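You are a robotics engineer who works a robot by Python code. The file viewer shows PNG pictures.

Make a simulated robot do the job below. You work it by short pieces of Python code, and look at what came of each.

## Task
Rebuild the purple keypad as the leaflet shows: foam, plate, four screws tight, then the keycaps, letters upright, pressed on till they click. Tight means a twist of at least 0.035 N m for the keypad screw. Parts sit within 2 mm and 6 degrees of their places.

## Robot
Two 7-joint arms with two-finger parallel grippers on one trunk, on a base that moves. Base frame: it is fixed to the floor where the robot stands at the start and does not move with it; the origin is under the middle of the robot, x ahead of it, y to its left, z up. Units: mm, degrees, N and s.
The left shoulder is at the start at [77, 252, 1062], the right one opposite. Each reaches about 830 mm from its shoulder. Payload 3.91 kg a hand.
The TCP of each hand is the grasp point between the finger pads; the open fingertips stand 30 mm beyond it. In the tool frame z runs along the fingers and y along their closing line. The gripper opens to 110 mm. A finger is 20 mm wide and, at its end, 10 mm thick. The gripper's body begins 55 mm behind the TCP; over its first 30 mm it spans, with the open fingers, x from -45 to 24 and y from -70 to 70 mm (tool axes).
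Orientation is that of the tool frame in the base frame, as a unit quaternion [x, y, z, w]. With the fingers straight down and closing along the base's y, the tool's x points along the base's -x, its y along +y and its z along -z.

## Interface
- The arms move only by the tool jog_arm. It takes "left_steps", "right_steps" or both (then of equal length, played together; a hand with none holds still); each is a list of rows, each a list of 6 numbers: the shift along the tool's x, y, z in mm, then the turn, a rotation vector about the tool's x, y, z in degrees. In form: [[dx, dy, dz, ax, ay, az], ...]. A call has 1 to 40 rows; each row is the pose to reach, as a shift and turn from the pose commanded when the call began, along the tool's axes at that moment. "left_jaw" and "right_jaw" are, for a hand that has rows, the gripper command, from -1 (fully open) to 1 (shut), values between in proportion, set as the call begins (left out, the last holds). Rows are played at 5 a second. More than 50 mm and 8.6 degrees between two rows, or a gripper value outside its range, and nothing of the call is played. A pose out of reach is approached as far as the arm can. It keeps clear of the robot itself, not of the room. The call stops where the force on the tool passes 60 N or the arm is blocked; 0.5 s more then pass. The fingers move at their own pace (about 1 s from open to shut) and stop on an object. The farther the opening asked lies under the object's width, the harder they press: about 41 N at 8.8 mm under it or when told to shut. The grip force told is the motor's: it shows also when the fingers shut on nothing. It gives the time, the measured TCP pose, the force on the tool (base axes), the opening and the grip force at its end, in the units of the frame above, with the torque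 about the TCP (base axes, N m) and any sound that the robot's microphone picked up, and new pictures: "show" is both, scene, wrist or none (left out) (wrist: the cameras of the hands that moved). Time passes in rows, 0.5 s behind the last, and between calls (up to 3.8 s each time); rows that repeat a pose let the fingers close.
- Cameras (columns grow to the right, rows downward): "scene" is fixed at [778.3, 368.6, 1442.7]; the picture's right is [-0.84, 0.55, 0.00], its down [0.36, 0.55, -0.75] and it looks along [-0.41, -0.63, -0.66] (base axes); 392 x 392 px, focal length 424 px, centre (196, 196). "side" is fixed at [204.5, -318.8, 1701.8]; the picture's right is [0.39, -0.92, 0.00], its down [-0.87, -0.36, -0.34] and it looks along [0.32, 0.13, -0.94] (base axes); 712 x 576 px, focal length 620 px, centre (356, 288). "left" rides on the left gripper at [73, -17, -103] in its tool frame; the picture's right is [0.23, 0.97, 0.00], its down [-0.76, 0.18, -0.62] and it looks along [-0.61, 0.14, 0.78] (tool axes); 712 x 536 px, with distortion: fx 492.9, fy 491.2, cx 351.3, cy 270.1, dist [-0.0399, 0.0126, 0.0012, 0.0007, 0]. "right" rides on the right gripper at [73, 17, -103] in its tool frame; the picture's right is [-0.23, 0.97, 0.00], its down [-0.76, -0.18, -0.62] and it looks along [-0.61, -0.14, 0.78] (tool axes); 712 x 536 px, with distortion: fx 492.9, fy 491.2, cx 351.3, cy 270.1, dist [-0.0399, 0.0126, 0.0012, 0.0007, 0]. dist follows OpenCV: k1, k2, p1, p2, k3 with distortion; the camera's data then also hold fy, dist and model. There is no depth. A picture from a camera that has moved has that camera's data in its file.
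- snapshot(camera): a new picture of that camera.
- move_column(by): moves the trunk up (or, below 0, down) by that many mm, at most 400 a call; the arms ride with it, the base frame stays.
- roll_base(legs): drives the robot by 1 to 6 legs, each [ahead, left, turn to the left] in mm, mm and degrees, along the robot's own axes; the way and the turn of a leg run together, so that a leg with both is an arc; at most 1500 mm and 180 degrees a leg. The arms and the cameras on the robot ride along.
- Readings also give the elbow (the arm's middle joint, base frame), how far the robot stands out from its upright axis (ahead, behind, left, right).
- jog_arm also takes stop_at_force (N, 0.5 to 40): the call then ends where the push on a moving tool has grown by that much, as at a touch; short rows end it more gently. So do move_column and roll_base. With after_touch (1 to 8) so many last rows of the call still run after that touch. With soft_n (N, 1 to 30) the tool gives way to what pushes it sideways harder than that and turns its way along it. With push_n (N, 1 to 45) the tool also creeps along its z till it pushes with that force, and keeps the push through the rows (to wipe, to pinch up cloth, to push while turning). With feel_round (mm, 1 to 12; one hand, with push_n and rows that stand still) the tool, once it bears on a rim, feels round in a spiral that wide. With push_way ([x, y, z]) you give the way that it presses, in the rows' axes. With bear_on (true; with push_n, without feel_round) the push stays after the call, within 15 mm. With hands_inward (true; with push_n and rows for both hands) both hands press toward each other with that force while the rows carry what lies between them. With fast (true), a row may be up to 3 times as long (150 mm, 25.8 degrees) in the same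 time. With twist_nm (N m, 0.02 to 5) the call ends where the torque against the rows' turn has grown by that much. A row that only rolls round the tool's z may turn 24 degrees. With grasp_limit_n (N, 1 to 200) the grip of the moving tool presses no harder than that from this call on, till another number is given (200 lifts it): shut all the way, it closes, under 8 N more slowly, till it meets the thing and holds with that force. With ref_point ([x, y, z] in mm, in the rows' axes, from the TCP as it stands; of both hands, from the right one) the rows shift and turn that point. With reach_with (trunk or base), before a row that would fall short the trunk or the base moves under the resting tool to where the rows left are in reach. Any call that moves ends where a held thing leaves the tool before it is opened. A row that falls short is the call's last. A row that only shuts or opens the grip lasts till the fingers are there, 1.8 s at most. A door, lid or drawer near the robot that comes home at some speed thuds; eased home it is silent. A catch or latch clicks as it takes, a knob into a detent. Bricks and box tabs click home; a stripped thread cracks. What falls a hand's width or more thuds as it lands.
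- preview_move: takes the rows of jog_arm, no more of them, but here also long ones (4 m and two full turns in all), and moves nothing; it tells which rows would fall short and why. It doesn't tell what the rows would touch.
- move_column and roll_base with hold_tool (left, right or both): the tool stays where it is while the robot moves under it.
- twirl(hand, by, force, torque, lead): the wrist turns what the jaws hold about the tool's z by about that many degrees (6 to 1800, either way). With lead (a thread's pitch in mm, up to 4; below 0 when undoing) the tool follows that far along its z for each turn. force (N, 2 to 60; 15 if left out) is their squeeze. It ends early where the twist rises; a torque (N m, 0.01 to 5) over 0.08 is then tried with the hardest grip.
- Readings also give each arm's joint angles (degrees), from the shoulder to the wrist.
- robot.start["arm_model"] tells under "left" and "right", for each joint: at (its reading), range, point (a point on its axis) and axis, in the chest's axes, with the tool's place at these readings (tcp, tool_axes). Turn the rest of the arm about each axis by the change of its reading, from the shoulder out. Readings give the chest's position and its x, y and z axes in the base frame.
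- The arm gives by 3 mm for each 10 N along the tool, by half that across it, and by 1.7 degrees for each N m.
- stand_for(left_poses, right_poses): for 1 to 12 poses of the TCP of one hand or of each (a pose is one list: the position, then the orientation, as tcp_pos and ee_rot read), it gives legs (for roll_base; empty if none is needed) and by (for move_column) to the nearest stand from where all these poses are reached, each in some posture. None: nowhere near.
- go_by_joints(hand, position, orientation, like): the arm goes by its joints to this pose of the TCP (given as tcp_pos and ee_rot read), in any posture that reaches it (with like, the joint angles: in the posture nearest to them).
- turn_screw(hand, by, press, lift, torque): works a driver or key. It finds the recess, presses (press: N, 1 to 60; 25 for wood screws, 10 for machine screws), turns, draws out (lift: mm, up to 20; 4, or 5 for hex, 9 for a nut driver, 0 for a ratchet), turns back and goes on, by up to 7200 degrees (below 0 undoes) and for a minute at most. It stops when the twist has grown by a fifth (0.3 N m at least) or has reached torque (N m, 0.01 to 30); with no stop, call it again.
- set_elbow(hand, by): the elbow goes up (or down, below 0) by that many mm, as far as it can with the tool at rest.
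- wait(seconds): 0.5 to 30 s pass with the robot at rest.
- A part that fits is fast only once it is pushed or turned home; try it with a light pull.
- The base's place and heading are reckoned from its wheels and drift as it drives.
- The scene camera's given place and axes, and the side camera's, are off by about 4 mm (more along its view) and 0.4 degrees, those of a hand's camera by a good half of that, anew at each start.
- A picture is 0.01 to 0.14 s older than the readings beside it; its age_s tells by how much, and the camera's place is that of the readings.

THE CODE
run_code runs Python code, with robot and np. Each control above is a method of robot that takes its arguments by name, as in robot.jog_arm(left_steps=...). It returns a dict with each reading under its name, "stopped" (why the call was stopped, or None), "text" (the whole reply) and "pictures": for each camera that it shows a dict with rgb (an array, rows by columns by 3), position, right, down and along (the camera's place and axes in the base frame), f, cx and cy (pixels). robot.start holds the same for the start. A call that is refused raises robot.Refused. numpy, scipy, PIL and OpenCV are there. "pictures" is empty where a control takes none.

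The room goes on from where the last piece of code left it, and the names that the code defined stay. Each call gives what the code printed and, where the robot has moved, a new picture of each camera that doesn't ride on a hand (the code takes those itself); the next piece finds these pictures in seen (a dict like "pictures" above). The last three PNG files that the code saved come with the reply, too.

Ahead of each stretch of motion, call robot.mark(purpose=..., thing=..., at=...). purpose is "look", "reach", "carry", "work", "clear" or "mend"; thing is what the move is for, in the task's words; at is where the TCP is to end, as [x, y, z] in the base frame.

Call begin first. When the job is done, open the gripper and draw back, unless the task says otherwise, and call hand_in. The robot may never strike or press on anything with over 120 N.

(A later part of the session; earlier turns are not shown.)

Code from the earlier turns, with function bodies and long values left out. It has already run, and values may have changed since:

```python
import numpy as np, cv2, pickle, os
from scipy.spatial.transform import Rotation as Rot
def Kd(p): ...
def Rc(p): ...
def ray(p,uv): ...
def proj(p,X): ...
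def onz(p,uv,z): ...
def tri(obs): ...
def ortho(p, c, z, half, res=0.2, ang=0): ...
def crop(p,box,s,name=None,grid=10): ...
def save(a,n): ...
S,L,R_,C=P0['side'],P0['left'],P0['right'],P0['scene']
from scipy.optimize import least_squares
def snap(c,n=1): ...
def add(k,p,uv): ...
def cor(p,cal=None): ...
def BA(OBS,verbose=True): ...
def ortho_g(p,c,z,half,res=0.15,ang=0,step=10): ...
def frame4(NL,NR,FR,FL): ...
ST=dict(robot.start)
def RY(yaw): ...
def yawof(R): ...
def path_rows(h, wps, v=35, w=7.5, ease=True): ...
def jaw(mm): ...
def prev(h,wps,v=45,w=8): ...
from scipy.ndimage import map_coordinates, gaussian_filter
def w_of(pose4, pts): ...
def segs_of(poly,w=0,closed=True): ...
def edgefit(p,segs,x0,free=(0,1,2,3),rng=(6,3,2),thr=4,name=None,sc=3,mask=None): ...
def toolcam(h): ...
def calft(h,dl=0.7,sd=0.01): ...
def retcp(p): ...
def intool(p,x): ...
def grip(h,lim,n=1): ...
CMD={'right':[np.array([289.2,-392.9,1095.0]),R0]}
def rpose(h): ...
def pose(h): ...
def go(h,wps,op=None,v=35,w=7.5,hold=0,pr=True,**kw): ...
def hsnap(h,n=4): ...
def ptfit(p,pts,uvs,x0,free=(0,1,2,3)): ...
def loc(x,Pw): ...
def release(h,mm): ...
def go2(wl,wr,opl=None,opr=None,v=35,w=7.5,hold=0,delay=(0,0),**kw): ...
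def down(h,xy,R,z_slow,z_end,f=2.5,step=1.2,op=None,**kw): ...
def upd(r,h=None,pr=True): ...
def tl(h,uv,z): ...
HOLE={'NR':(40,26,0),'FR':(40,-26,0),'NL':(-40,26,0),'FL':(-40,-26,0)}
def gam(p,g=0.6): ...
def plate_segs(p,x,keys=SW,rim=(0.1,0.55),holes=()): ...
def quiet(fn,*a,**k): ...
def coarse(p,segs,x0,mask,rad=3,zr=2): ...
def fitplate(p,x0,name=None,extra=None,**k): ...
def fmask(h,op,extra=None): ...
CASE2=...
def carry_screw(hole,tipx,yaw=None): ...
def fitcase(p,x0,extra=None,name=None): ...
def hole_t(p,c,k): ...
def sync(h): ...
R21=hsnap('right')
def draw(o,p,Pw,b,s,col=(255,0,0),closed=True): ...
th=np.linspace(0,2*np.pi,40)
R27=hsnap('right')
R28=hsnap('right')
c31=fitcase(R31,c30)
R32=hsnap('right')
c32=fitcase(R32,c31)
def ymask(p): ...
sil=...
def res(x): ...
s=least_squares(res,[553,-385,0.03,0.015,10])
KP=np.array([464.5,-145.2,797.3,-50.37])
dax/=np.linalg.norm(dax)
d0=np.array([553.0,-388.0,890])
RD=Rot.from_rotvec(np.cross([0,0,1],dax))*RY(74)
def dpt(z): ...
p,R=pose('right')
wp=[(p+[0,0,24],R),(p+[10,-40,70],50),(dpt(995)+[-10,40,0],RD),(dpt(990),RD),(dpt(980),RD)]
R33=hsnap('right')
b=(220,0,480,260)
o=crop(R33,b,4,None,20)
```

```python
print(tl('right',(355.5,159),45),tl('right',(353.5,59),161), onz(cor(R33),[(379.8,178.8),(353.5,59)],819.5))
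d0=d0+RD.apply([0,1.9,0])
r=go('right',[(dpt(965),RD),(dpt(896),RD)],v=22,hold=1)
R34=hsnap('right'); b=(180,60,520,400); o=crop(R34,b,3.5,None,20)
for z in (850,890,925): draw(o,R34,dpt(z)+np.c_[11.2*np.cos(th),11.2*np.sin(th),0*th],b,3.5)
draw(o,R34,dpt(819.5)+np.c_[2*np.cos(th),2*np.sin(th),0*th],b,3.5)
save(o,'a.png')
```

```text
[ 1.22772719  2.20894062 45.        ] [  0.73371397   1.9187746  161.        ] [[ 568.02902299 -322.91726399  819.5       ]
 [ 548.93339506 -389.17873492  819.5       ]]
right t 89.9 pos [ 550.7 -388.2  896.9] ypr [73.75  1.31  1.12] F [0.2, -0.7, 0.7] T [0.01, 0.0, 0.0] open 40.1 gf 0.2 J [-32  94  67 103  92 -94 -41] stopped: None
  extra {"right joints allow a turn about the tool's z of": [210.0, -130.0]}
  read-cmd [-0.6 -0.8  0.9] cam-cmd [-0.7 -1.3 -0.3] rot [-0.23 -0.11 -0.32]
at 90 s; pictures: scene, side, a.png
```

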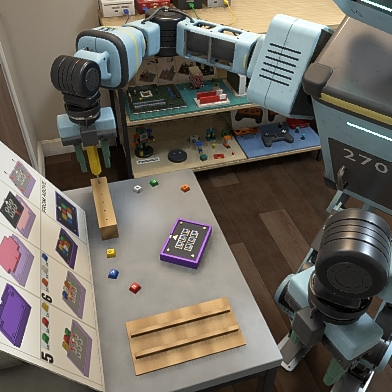

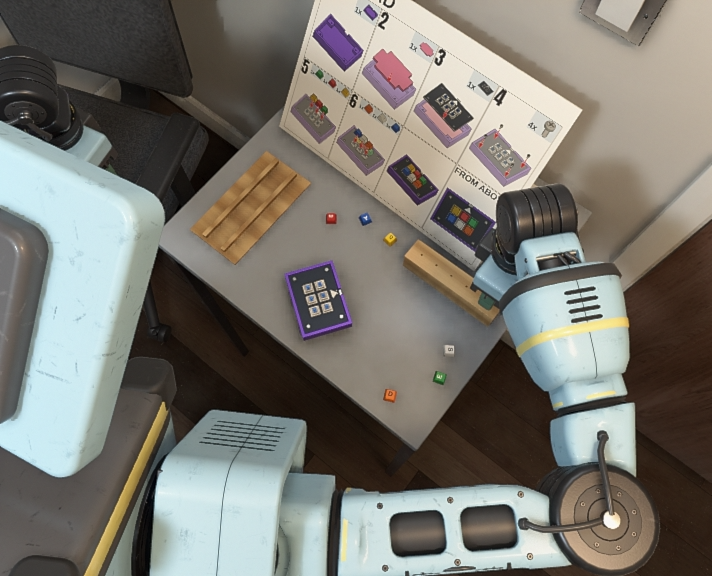

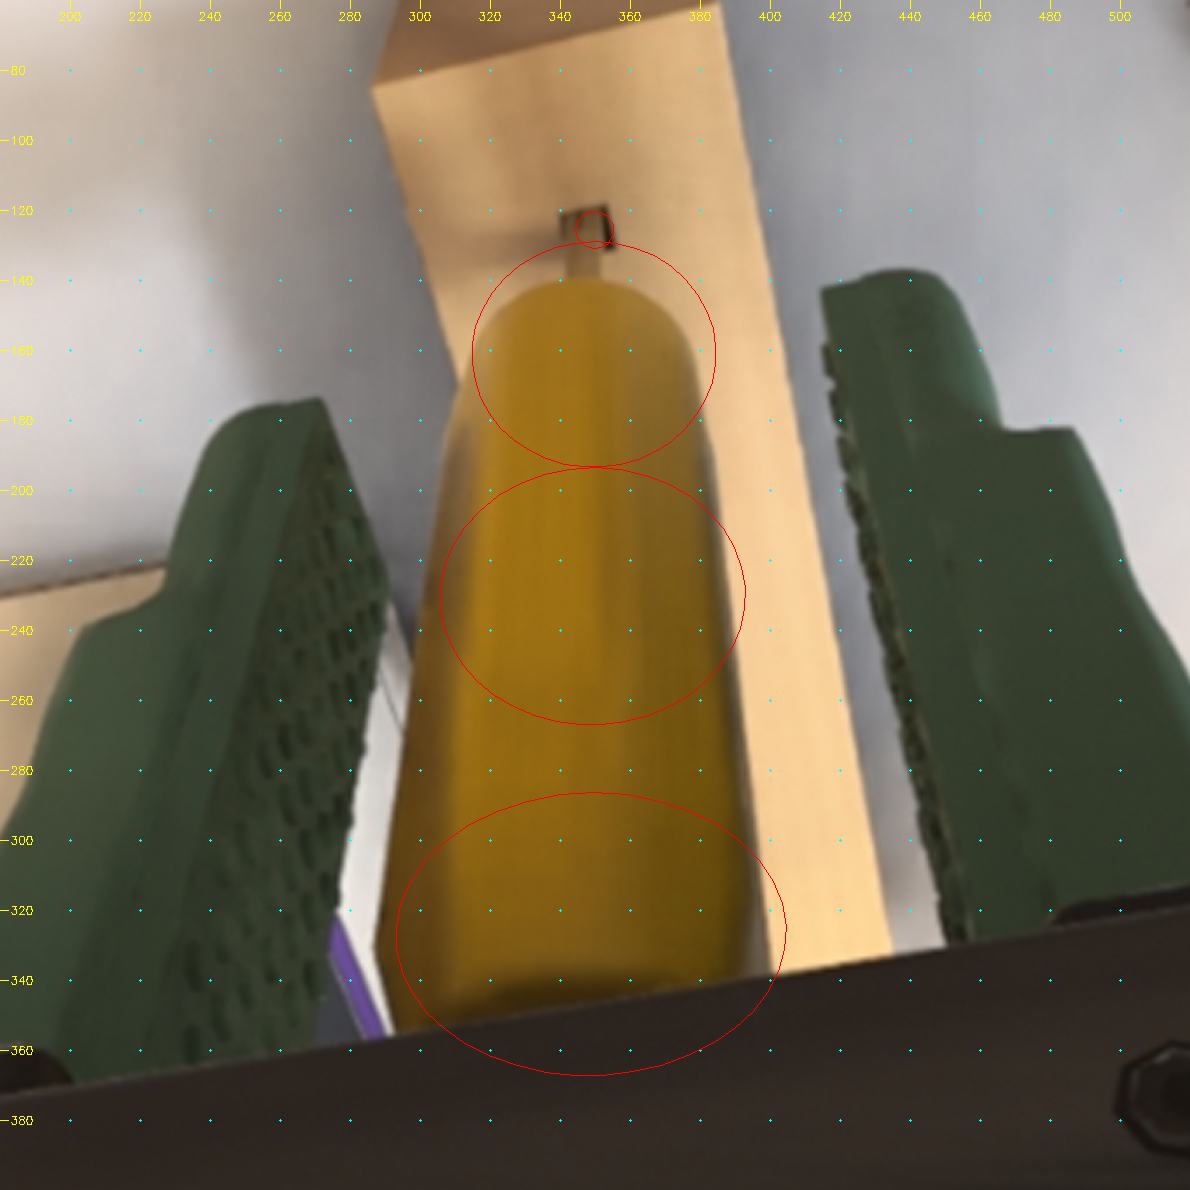

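```python
d0=d0+RD.apply([0,-1.2,0])
r=go('right',[(dpt(896),RD)],op=0,hold=4,grasp_limit_n=200)
R35=hsnap('right'); DRV_HOME=(dpt(896),RD,rpose('right')[0])
t=w_of(KP,HOLE['NR'])
robot.mark(purpose='carry',thing='screwdriver',at=[float(t[0]),float(t[1]),920])
r=go('right',[(dpt(952),RD)],v=14)
R36=hsnap('right'); C5=snap('scene',6); S5=snap('side',6)
save(np.hstack([crop(gam(R35),(300,60,400,200),7),crop(gam(R36),(300,60,400,200),7)]),'a.png'); crop(C5,(75,130,120,195),14,'b.png')
```

```text
right t 91.0 pos [ 550.7 -387.8  897.8] ypr [73.92  1.26  1.38] F [-1.5, 0.0, 0.4] T [0.04, 0.08, -0.01] open 21.4 gf 40.4 J [-32  94  67 103  92 -94 -41] stopped: None
  extra {'left_mean force': [-0.29, -0.02, -0.05], 'right_mean force': [-0.8, 0.56, 0.35], "right joints allow a turn about the tool's z of": [210.0, -130.0]}
  read-cmd [-1.8 -0.1  1.8] cam-cmd [-3.  -1.6 -0.6] rot [-0.17  0.01 -0.34]
right t 92.5 pos [ 554.  -388.   951.9] ypr [73.75  1.31  1.12] F [0.5, 0.4, -0.9] T [0.01, 0.03, -0.01] open 21.4 gf 40.9 J [ -26   96   70  101   95 -102  -41] stopped: None
  extra {"right joints allow a turn about the tool's z of": [210.0, -130.0]}
  read-cmd [-0.1 -1.  -0.1] cam-cmd [-3.2  0.1 -1.2] rot [-0.12 -0.16 -0.26]
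at 93 s; pictures: scene, side, a.png, b.png
```

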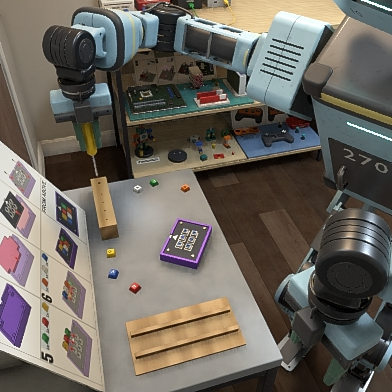

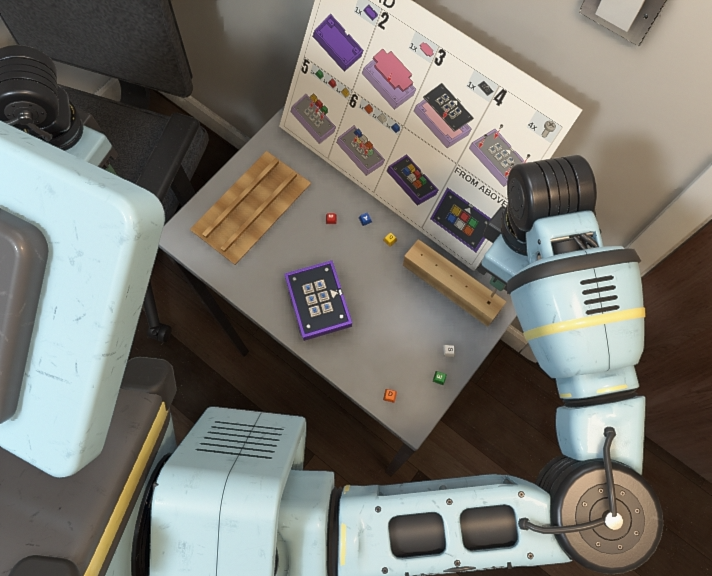

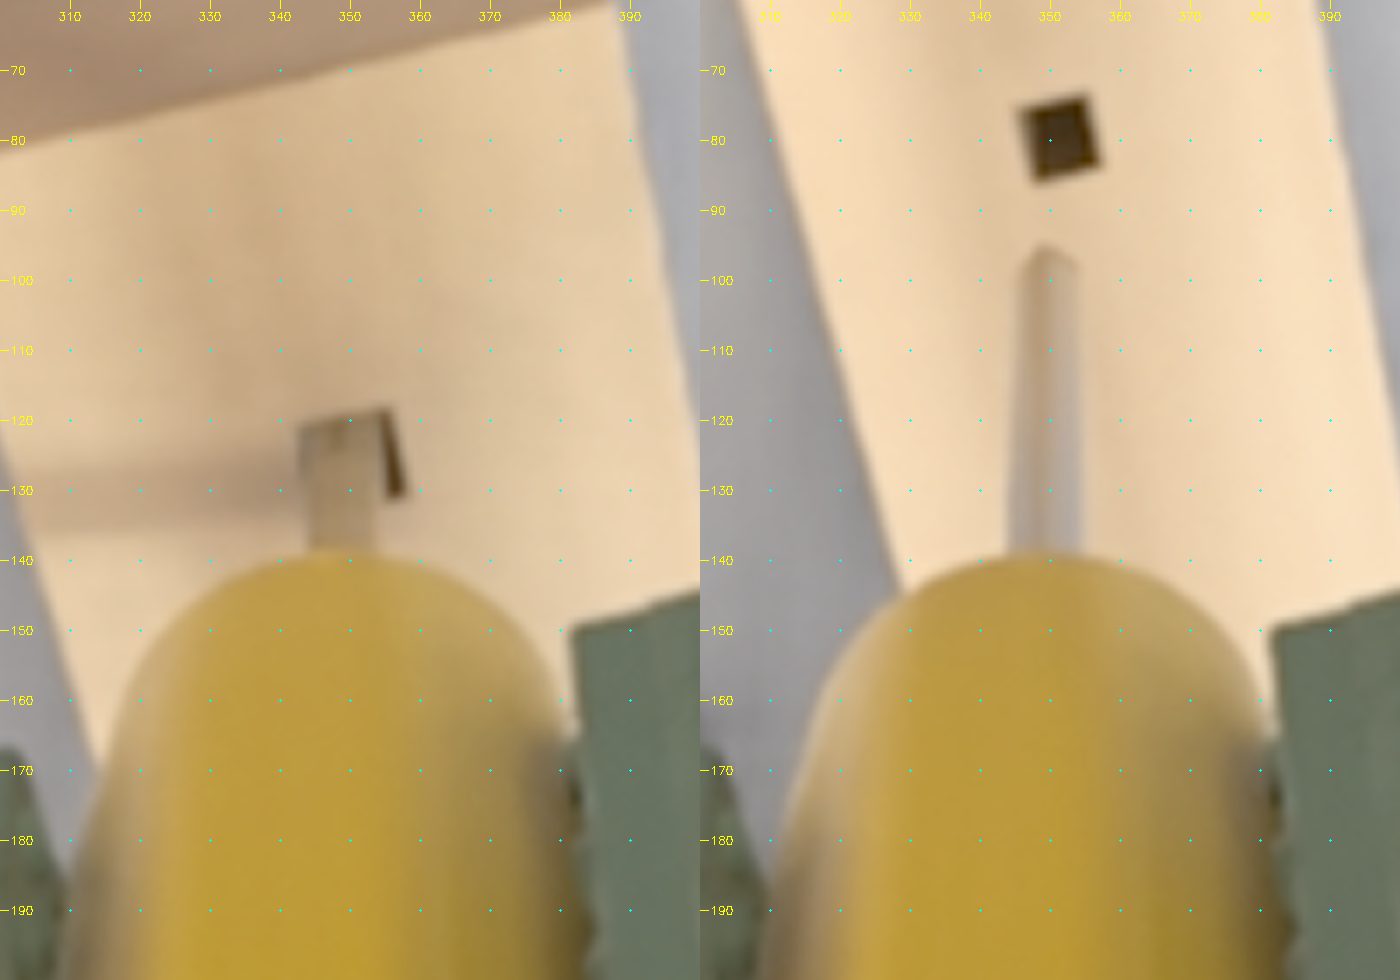

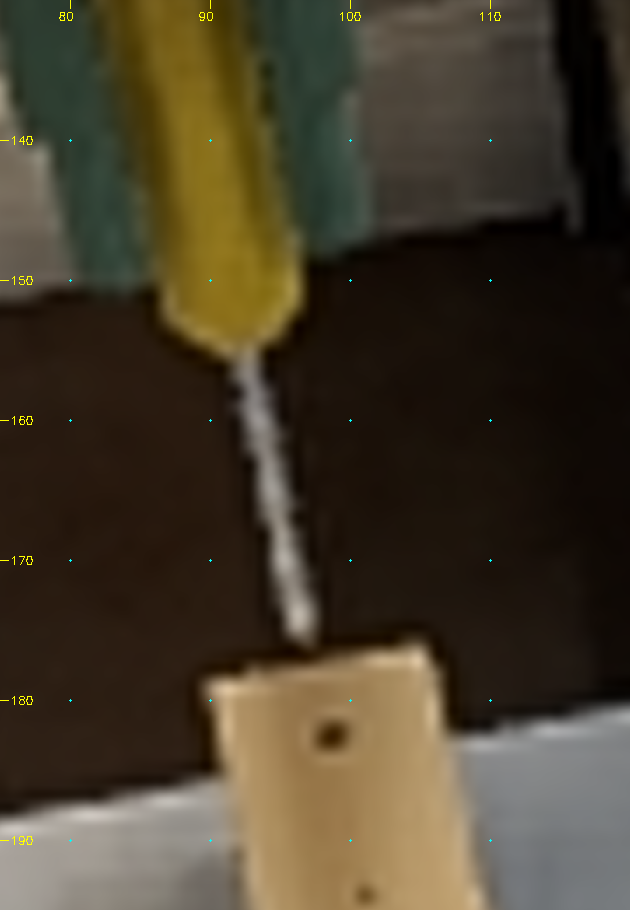

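```python
for z in (112,115,118): print(z,tl('right',(349.5,95),z).round(2))
print(tl('right',(351.5,79.8),132.5),tl('right',(350.3,125.7),76.5))
t=w_of(KP,HOLE['NR']); YD=80
p,R=pose('right')
r=go('right',[(p+[-8,15,4],R),((t[0]+6,t[1]-12,950),YD),((t[0],t[1],940),YD),((t[0],t[1],926),YD)],v=30,hold=2)
R37=hsnap('right'); DB=[(x,y,z) for x in (-11,11) for y in (-11,11) for z in (-40,54)]
c37=fitcase(R37,KP,extra=DB,name='a.png'); print(hole_t(R37,c37,'NR'))
crop(gam(R37),(320,65,380,125),14,'b.png'); C6=snap('scene',6); crop(C6,(165,195,205,235),20,'c.png')
```

```text
112 [ -0.53  -0.33 112.  ]
115 [ -1.52  -0.57 115.  ]
118 [ -2.51  -0.81 118.  ]
[ -0.6145487    0.54675177 132.5       ] [-0.04006756  0.18089636 76.5       ]
right t 94.8 pos [ 449.4 -188.5  924.7] ypr [79.7  0.   0. ] F [0.9, -0.9, 0.3] T [0.03, 0.01, -0.04] open 21.4 gf 40.5 J [-30 109  70 133 101 -89  -4] stopped: None
  extra {'left_mean force': [-0.03, 0.09, -0.06], 'right_mean force': [0.31, 0.09, -0.68], "right joints allow a turn about the tool's z of": [170.0, -170.0]}
  read-cmd [-0.9  2.2 -1.3] cam-cmd [-1.9  1.1 -1.4] rot [ 0.14 -0.07 -0.35]
fit [ 465.47 -145.94  797.07  -50.32] n 321 mad 0.12 
[  0.57  -1.13 128.93]
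at 95 s; pictures: scene, side, a.png, b.png, c.png
```

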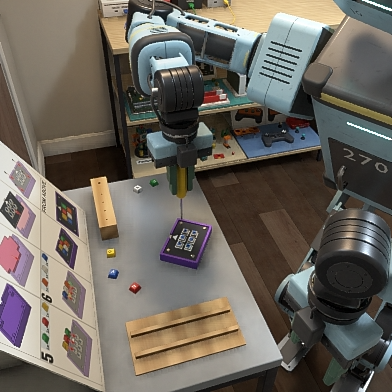

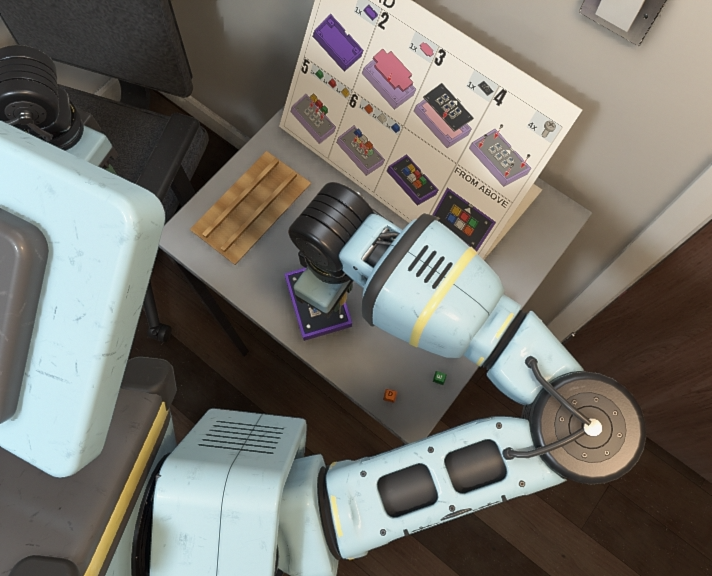

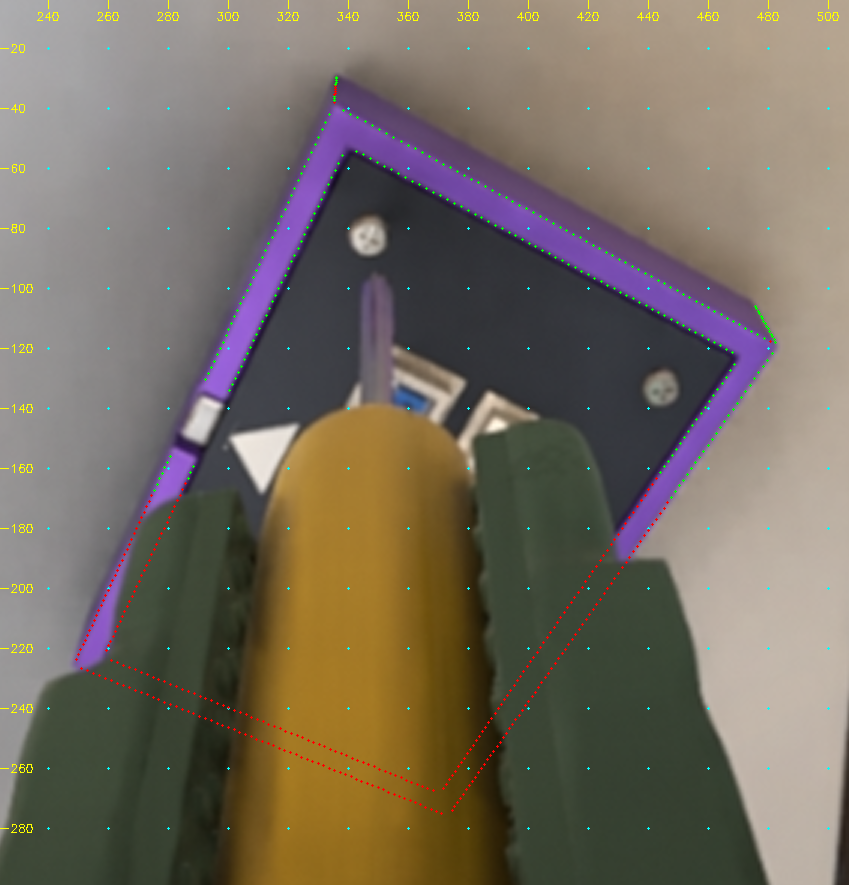

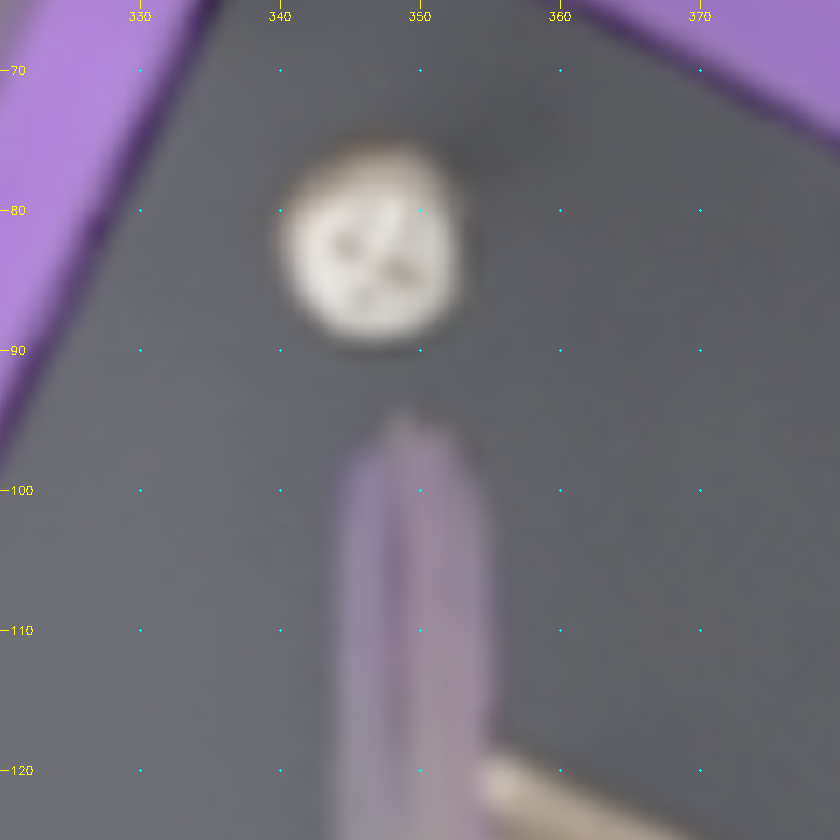

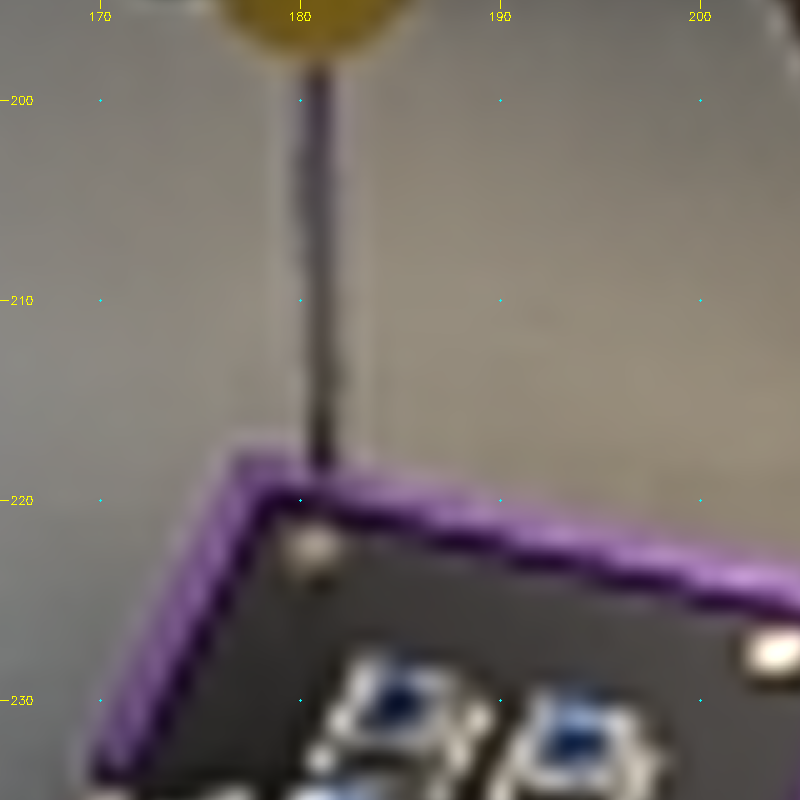

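```python
DT=np.array([-1.2,-0.5,114.]); hd=tl('right',(346.6,83.2),124.4); print(hd)
p,R=pose('right'); d=hd-DT; d[2]-=5.5
r=go('right',[(p+R.apply(d),R)],v=4,hold=1)
R38=hsnap('right'); crop(gam(R38),(320,65,380,125),10,'a.png')
robot.mark(purpose='work',thing='screw',at=[float(v) for v in pose('right')[0]-[0,0,9]])
r=upd(robot.turn_screw(hand='right',by=2200,press=10,lift=4,torque=0.05),'right'); print(r['text'])
CMD['right']=list(rpose('right'))
R39=hsnap('right'); crop(gam(R39),(220,0,500,260),4,'b.png',20)
```

```text
[  0.85547191  -1.36664903 124.4       ]
right t 95.5 pos [ 450.5 -191.2  920.3] ypr [79.7  0.   0. ] F [0.0, 0.0, -0.6] T [-0.04, 0.01, -0.02] open 21.4 gf 41.5 J [-30 109  70 133 100 -88  -4] stopped: None
  extra {"right joints allow a turn about the tool's z of": [170.0, -160.0]}
  read-cmd [-0.3  1.7 -0.8] cam-cmd [-0.9  1.2 -0.7] rot [ 0.12 -0.03 -0.39]
right t 154.9 pos [ 449.6 -190.6  917. ] ypr [-43.18   0.3    0.13] F [0.4, 0.3, 0.2] T [0.0, 0.0, -0.02] open 21.4 gf 41.0 J [  3 121  29 133 108 -69 114] stopped: None
  extra {'turned': 840.0}
time_s: 154.9
left_tcp_pos: [480.9, 208.3, 919.9]
left_ee_rot: [0.038, 0.999, 0.0, 0.0]
left_force: [0.5, -1.0, 0.0]
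left_torque: [0.0, 0.02, 0.01]
left_opening: 57.6
left_grasp_force: 0.2
left_joint angles: [130.0, 22.6, -91.5, 94.1, -82.9, 90.8, -128.7]
left_elbow: [280.9, 448.4, 1103.4]
right_tcp_pos: [449.6, -190.6, 917.0]
right_ee_rot: [0.368, 0.93, 0.002, -0.002]
right_force: [0.4, 0.3, 0.2]
right_torque: [0.0, 0.0, -0.02]
right_opening: 21.4
right_grasp_force: 41.0
right_joint angles: [3.2, 121.2, 28.7, 132.9, 107.9, -68.7, 114.0]
right_elbow: [325.7, -455.7, 1209.7]
trunk travel left (down, up): [-323.0, 192.0]
robot x, y, heading: [-0.7, -0.5, 15.6]
stands out: [567.0, 312.0, 414.0, 608.0]
chest position: [57.9, 15.6, 1071.0]
chest axes: [[0.8126, 0.2307, -0.5353], [-0.2731, 0.962, 0.0], [0.5149, 0.1462, 0.8447]]
turned: 840.0
  read-cmd [0. 0. 0.] cam-cmd [-0.2 -1.8 -0.5] rot [ 0.06 -0.16 -0.1 ]
at 155 s; pictures: scene, side, a.png, b.png
```

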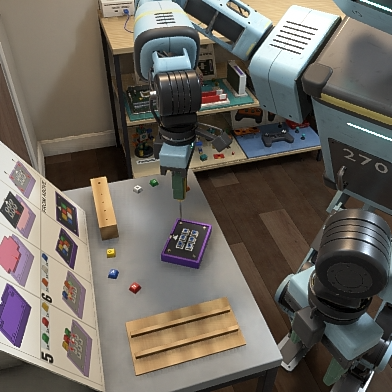

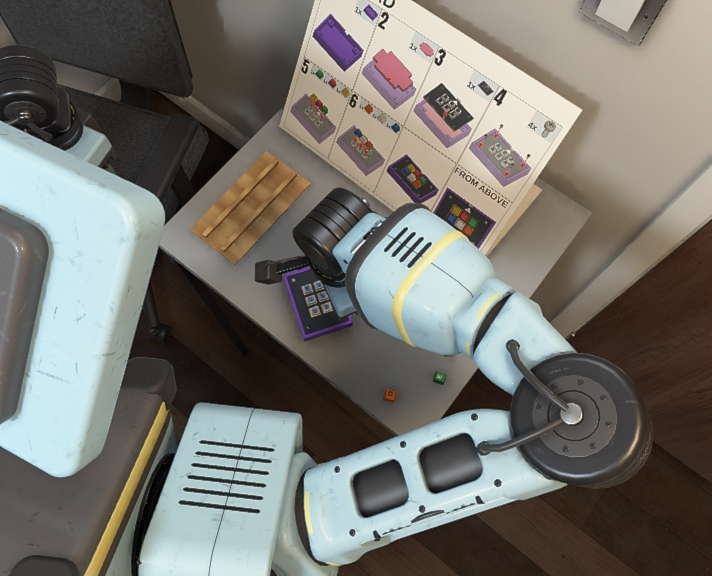

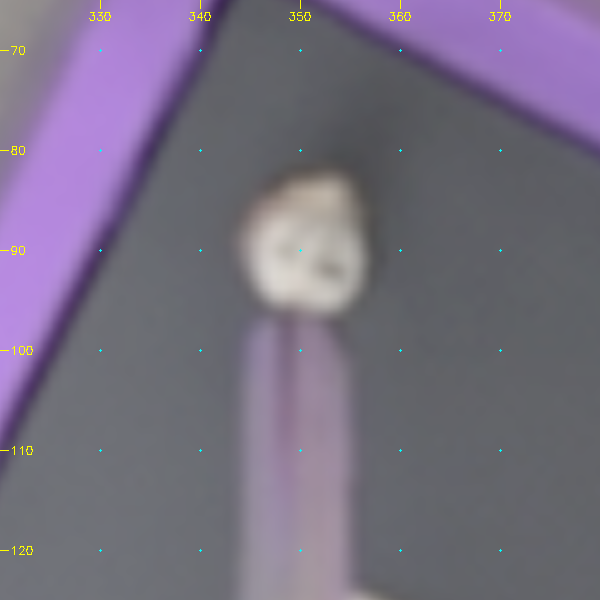

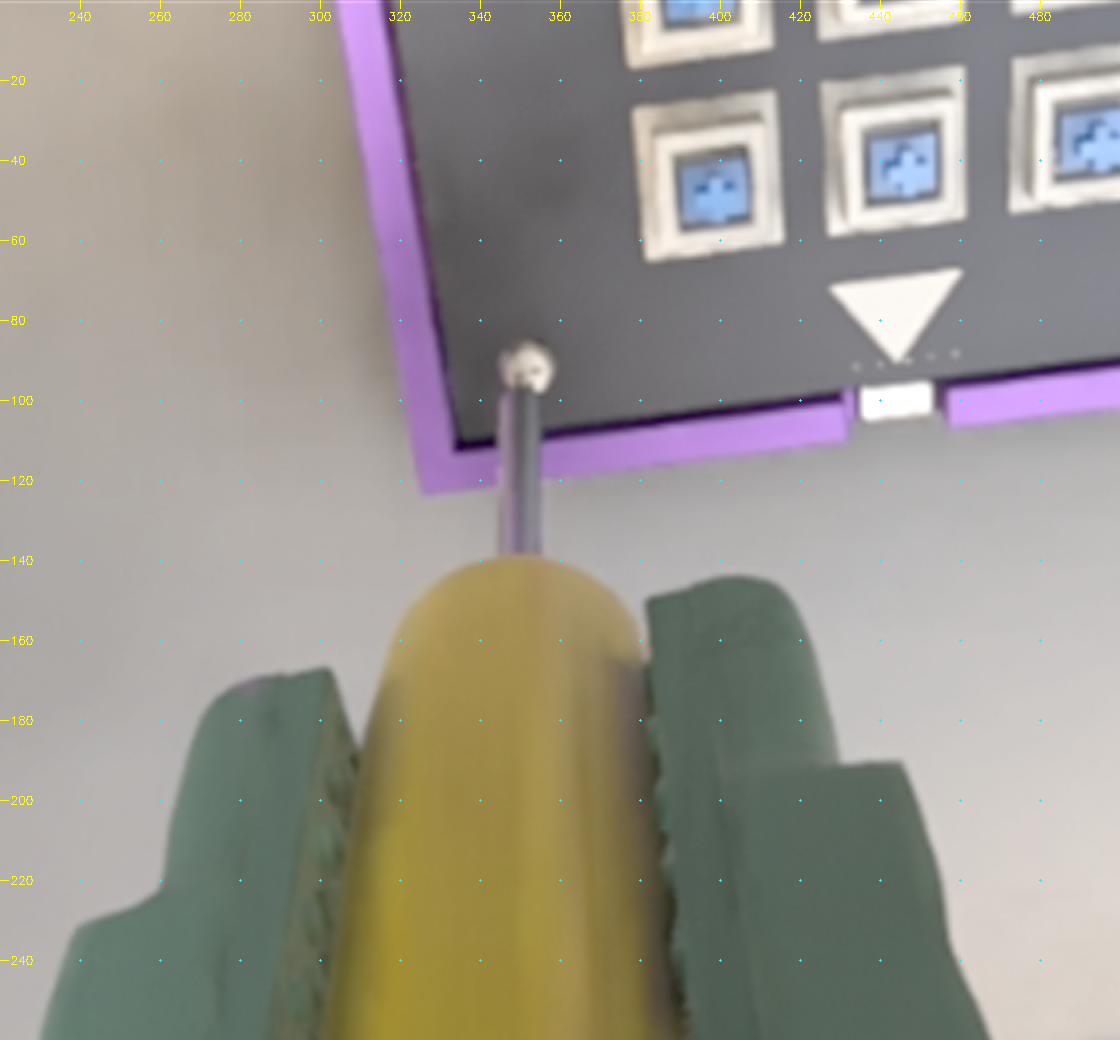

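```python
def drive(tq=0.05,by=2200):
    r=upd(robot.turn_screw(hand='right',by=by,press=10,lift=4,torque=tq),'right'); print(r['text'][r['text'].find('chest axes'):].split('\n',1)[-1])
    CMD['right']=list(rpose('right')); return r
r=drive()
R40=hsnap('right'); crop(gam(R40),(220,0,500,260),4,'b.png',20)
```

```text
right t 193.7 pos [ 449.8 -190.6  910.9] ypr [17.83  0.23  0.04] F [0.1, 0.4, 0.4] T [-0.04, -0.03, 0.04] open 21.4 gf 40.8 J [  4 124  25 133 108 -65  53] stopped: the twist has grown
  extra {'turned': 669.0}
turned: 669.0
stopped: the twist has grown
  read-cmd [0. 0. 0.] cam-cmd [-0.4  0.2 -0.4] rot [-0.09 -0.08  0.  ]
at 194 s; pictures: scene, side, b.png
```

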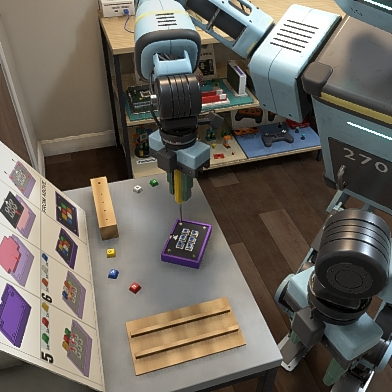

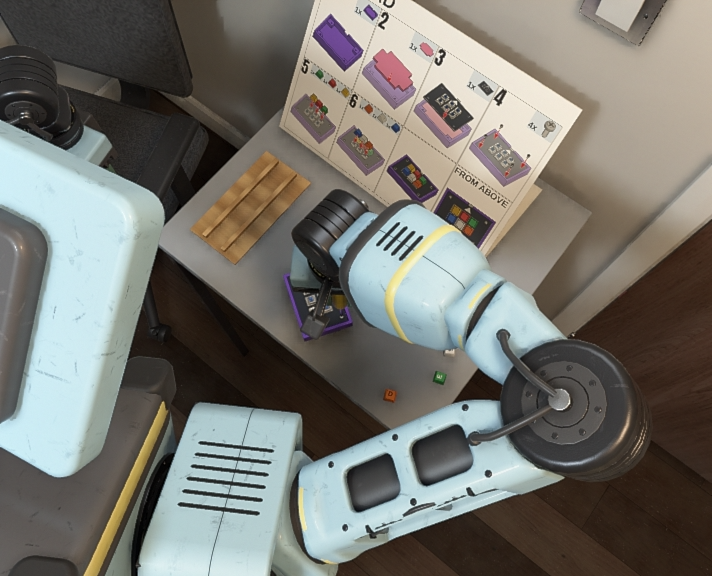

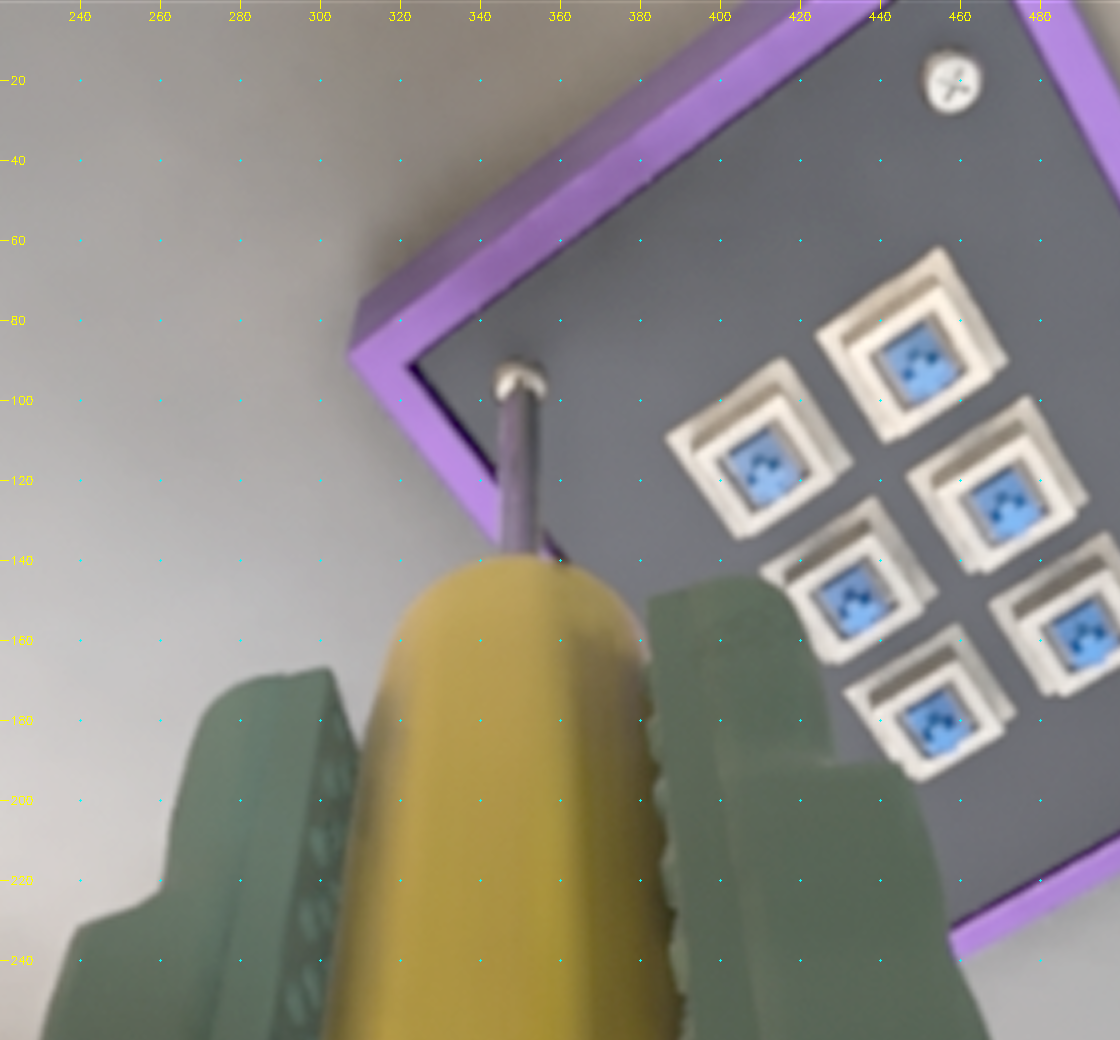

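```python
def fitcase2(p,x0,extra=None,name=None,yr=4):
    m=fmask(p['cam'],p['open'],extra); sg=plate_segs(p,x0,rim=(0,0))+CASE2[5:7]; best=None
    for dy in np.arange(-yr,yr+.1,2):
        x1=np.array(x0,float); piv=p['tcp']*[1,1,0]; x1[:3]=piv+Rot.from_euler('z',dy,degrees=True).apply(x1[:3]-piv); x1[3]+=dy
        x=coarse(p,sg,x1,m,zr=0)
        x,txt=quiet(edgefit,p,sg,x,rng=(3,2,1.5),mask=m); n=int(txt.split(' n ')[1].split()[0]); mad=float(txt.split('mad ')[1].split()[0]); sc=n/(mad+0.5)
        if best is None or sc>best[0]: best=(sc,x,n,mad)
    if name: quiet(edgefit,p,sg,best[1],rng=(1.5,),mask=m,name=name)
    print('case',best[1].round(2),best[2:]); return best[1]
c39=fitcase2(R39,KP,DB); c40=fitcase2(R40,KP,DB,'a.png'); print(hole_t(R40,c40,'NR'))
```

```text
case [ 463.47 -144.29  796.9   -48.68] (341, 0.13)
case [ 463.99 -144.32  796.39  -48.88] (471, 0.17)
[ -1.68  -0.06 114.5 ]
at 194 s; pictures: a.png
```

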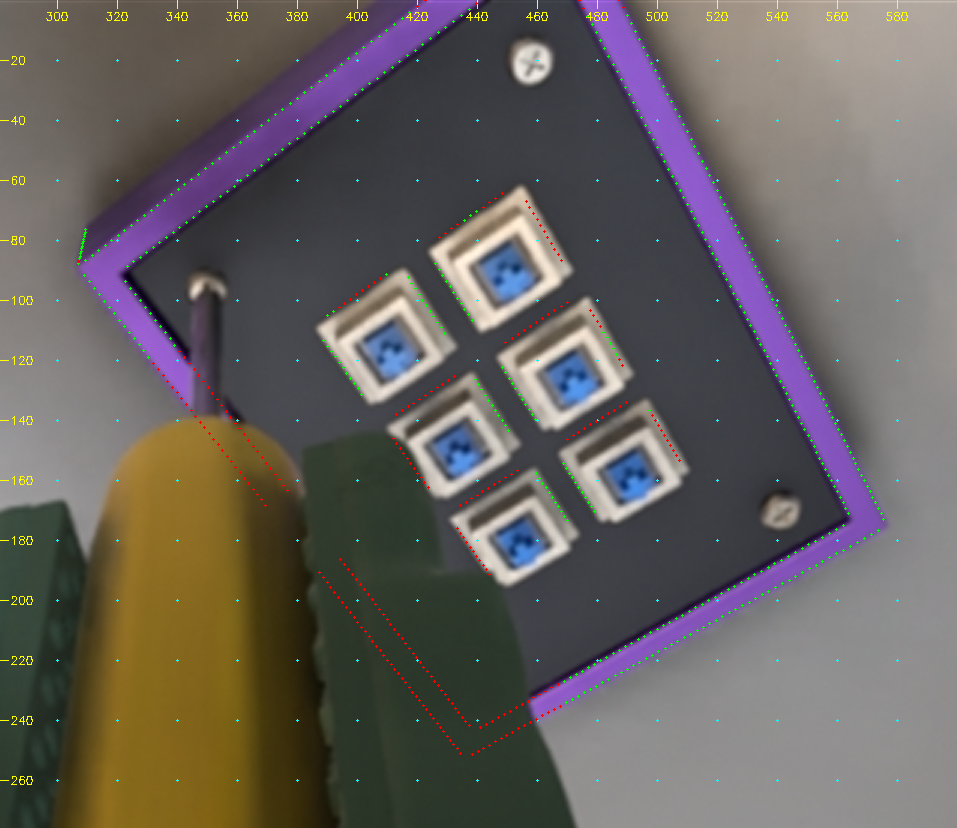

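```python
DT=np.array([-1.4,-0.3,113.5])
def to_screw(k,c):
    t=w_of(c,HOLE[k])-RY(YD).apply(DT*[1,1,0]); t[2]=c[2]+DT[2]+4.5+5.5
    robot.mark(purpose='reach',thing='screw',at=[float(v) for v in t])
    p,R=pose('right'); d=(t-p)*[1,1,0]; d/=np.linalg.norm(d)
    r=go('right',[(p+[0,0,9],R),(np.r_[p[:2],t[2]+12]+d*5,R),(t+[0,0,12]-d*5,YD),(t+[0,0,5],YD),(t,YD)],v=14,w=8,hold=1)
    P_=hsnap('right'); c2=fitcase2(P_,c,DB,yr=0); print('hole',hole_t(P_,c2,k),'tip',DT); crop(gam(P_),(320,65,380,125),10,'a.png')
    return P_,c2
R41,c41=to_screw('FL',c40)
```

```text
right t 196.5 pos [ 476.8 -101.8  920.4] ypr [79.93 -0.1  -0.24] F [0.0, -0.7, -0.5] T [0.03, 0.01, 0.03] open 21.4 gf 41.1 J [-13 136  45 123 111 -66  -1] stopped: None
  extra {"right joints allow a turn about the tool's z of": [180.0, -170.0]}
  read-cmd [ 0.3 -2.   0.5] cam-cmd [-2.1 -1.1 -0.5] rot [ 0.07 -0.23  0.04]
case [ 463.59 -143.53  796.42  -48.87] (266, 0.22)
hole [ -2.11   0.24 123.47] tip [ -1.4  -0.3 113.5]
at 197 s; pictures: scene, side, a.png
```

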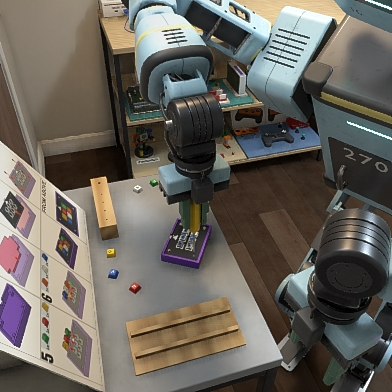

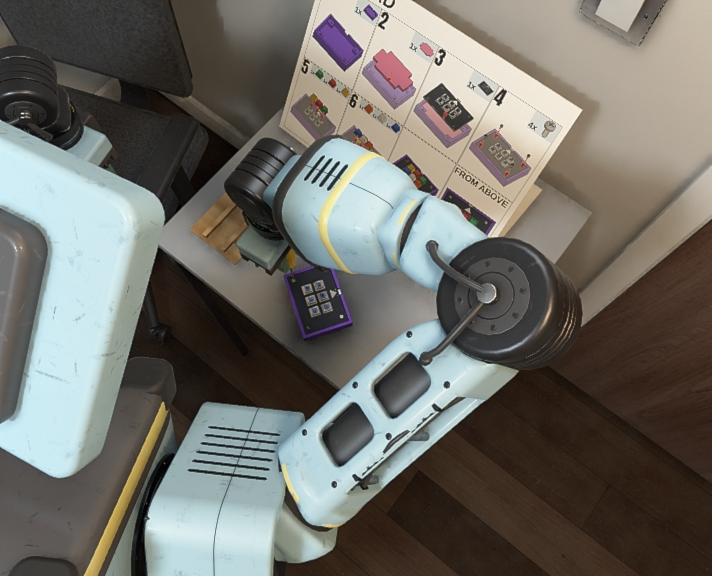

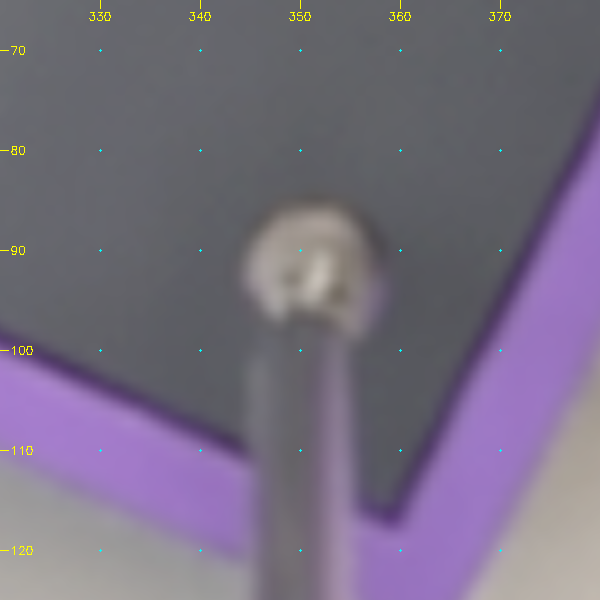

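```python
robot.mark(purpose='work',thing='screw',at=[float(v) for v in pose('right')[0]-[0,0,9]])
r=drive()
R42=hsnap('right'); c42=fitcase2(R42,c41,DB); print(hole_t(R42,c42,'FL')); crop(gam(R42),(220,0,500,260),4,'b.png',20)
```

```text
right t 252.2 pos [476.5 -98.6 917.1] ypr [-49.44   0.36  -0.04] F [-0.3, -0.1, -0.1] T [0.04, -0.01, -0.01] open 21.4 gf 41.0 J [ -5 145  33 123 120 -55 122] stopped: None
  extra {'turned': 938.0}
turned: 938.0
  read-cmd [0. 0. 0.] cam-cmd [-0.2  0.1 -0.1] rot [-0.06  0.07  0.  ]
case [ 464.72 -145.57  797.45  -47.66] (443, 0.24)
[ -1.54  -0.24 119.64]
at 252 s; pictures: scene, side, b.png
```

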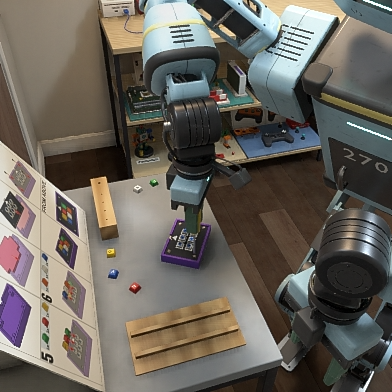

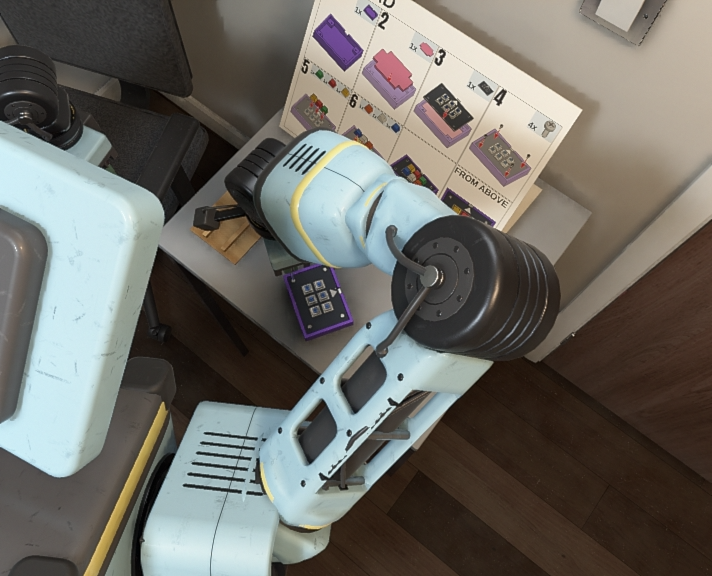

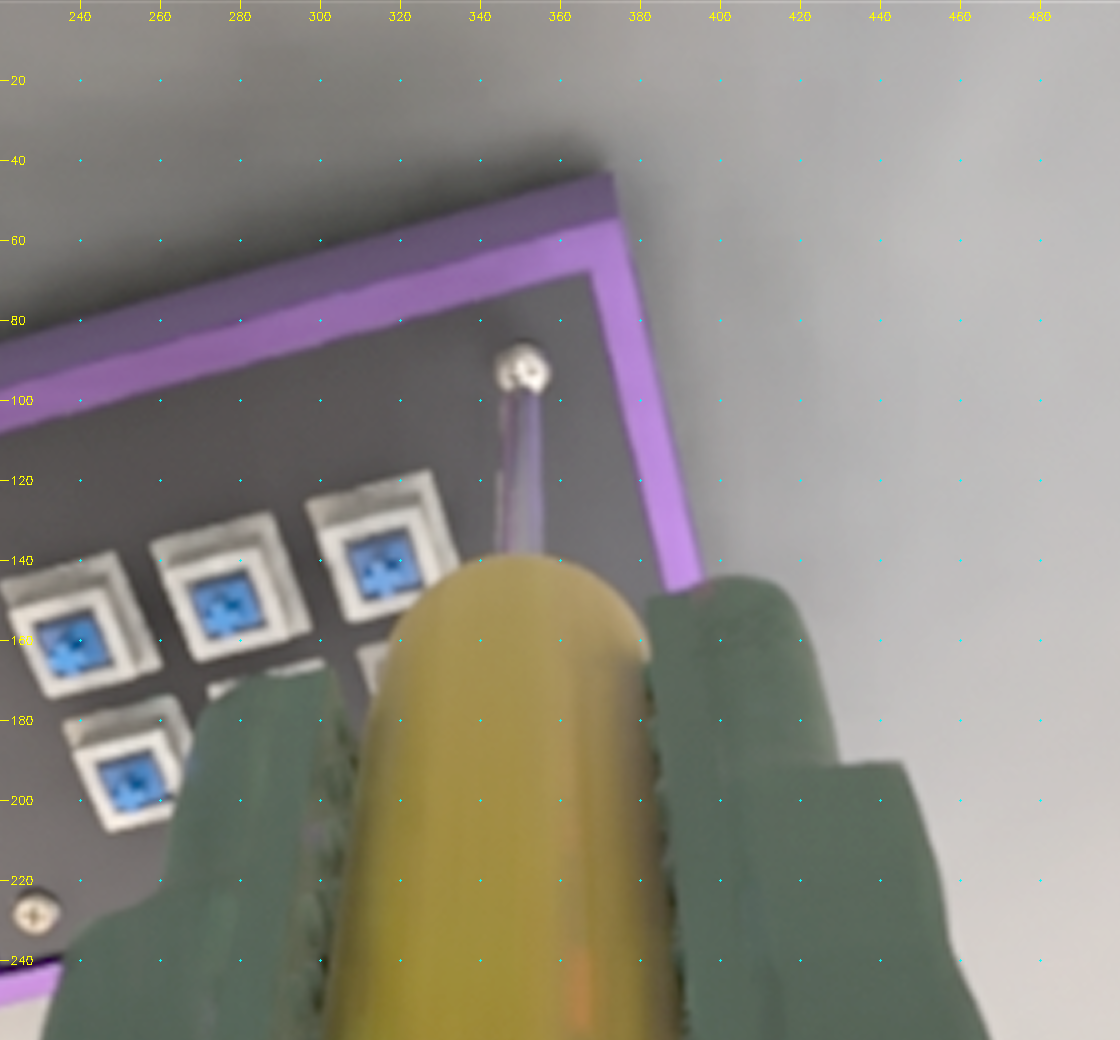

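```python
r=drive()
R43=hsnap('right'); c43=fitcase2(R43,c42,DB); print(hole_t(R43,c43,'FL')); crop(gam(R43),(220,0,500,260),4,'b.png',20); print(ST['right_elbow'])
```

```text
right t 290.2 pos [475.7 -97.8 910.8] ypr [120.25   0.65  -0.24] F [0.6, 0.3, -0.1] T [0.01, -0.07, -0.06] open 21.4 gf 40.9 J [-23 132  56 124 105 -73 -38] stopped: the twist has grown
  extra {'turned': 554.0}
turned: 554.0
stopped: the twist has grown
  read-cmd [0. 0. 0.] cam-cmd [-0.3 -2.1  0.7] rot [ 0.03 -0.14 -0.01]
case [ 463.97 -142.82  794.17  -47.69] (298, 0.25)
[ -2.13  -0.38 116.61]
[405.9, -389.6, 1183.3]
at 290 s; pictures: scene, side, b.png
```

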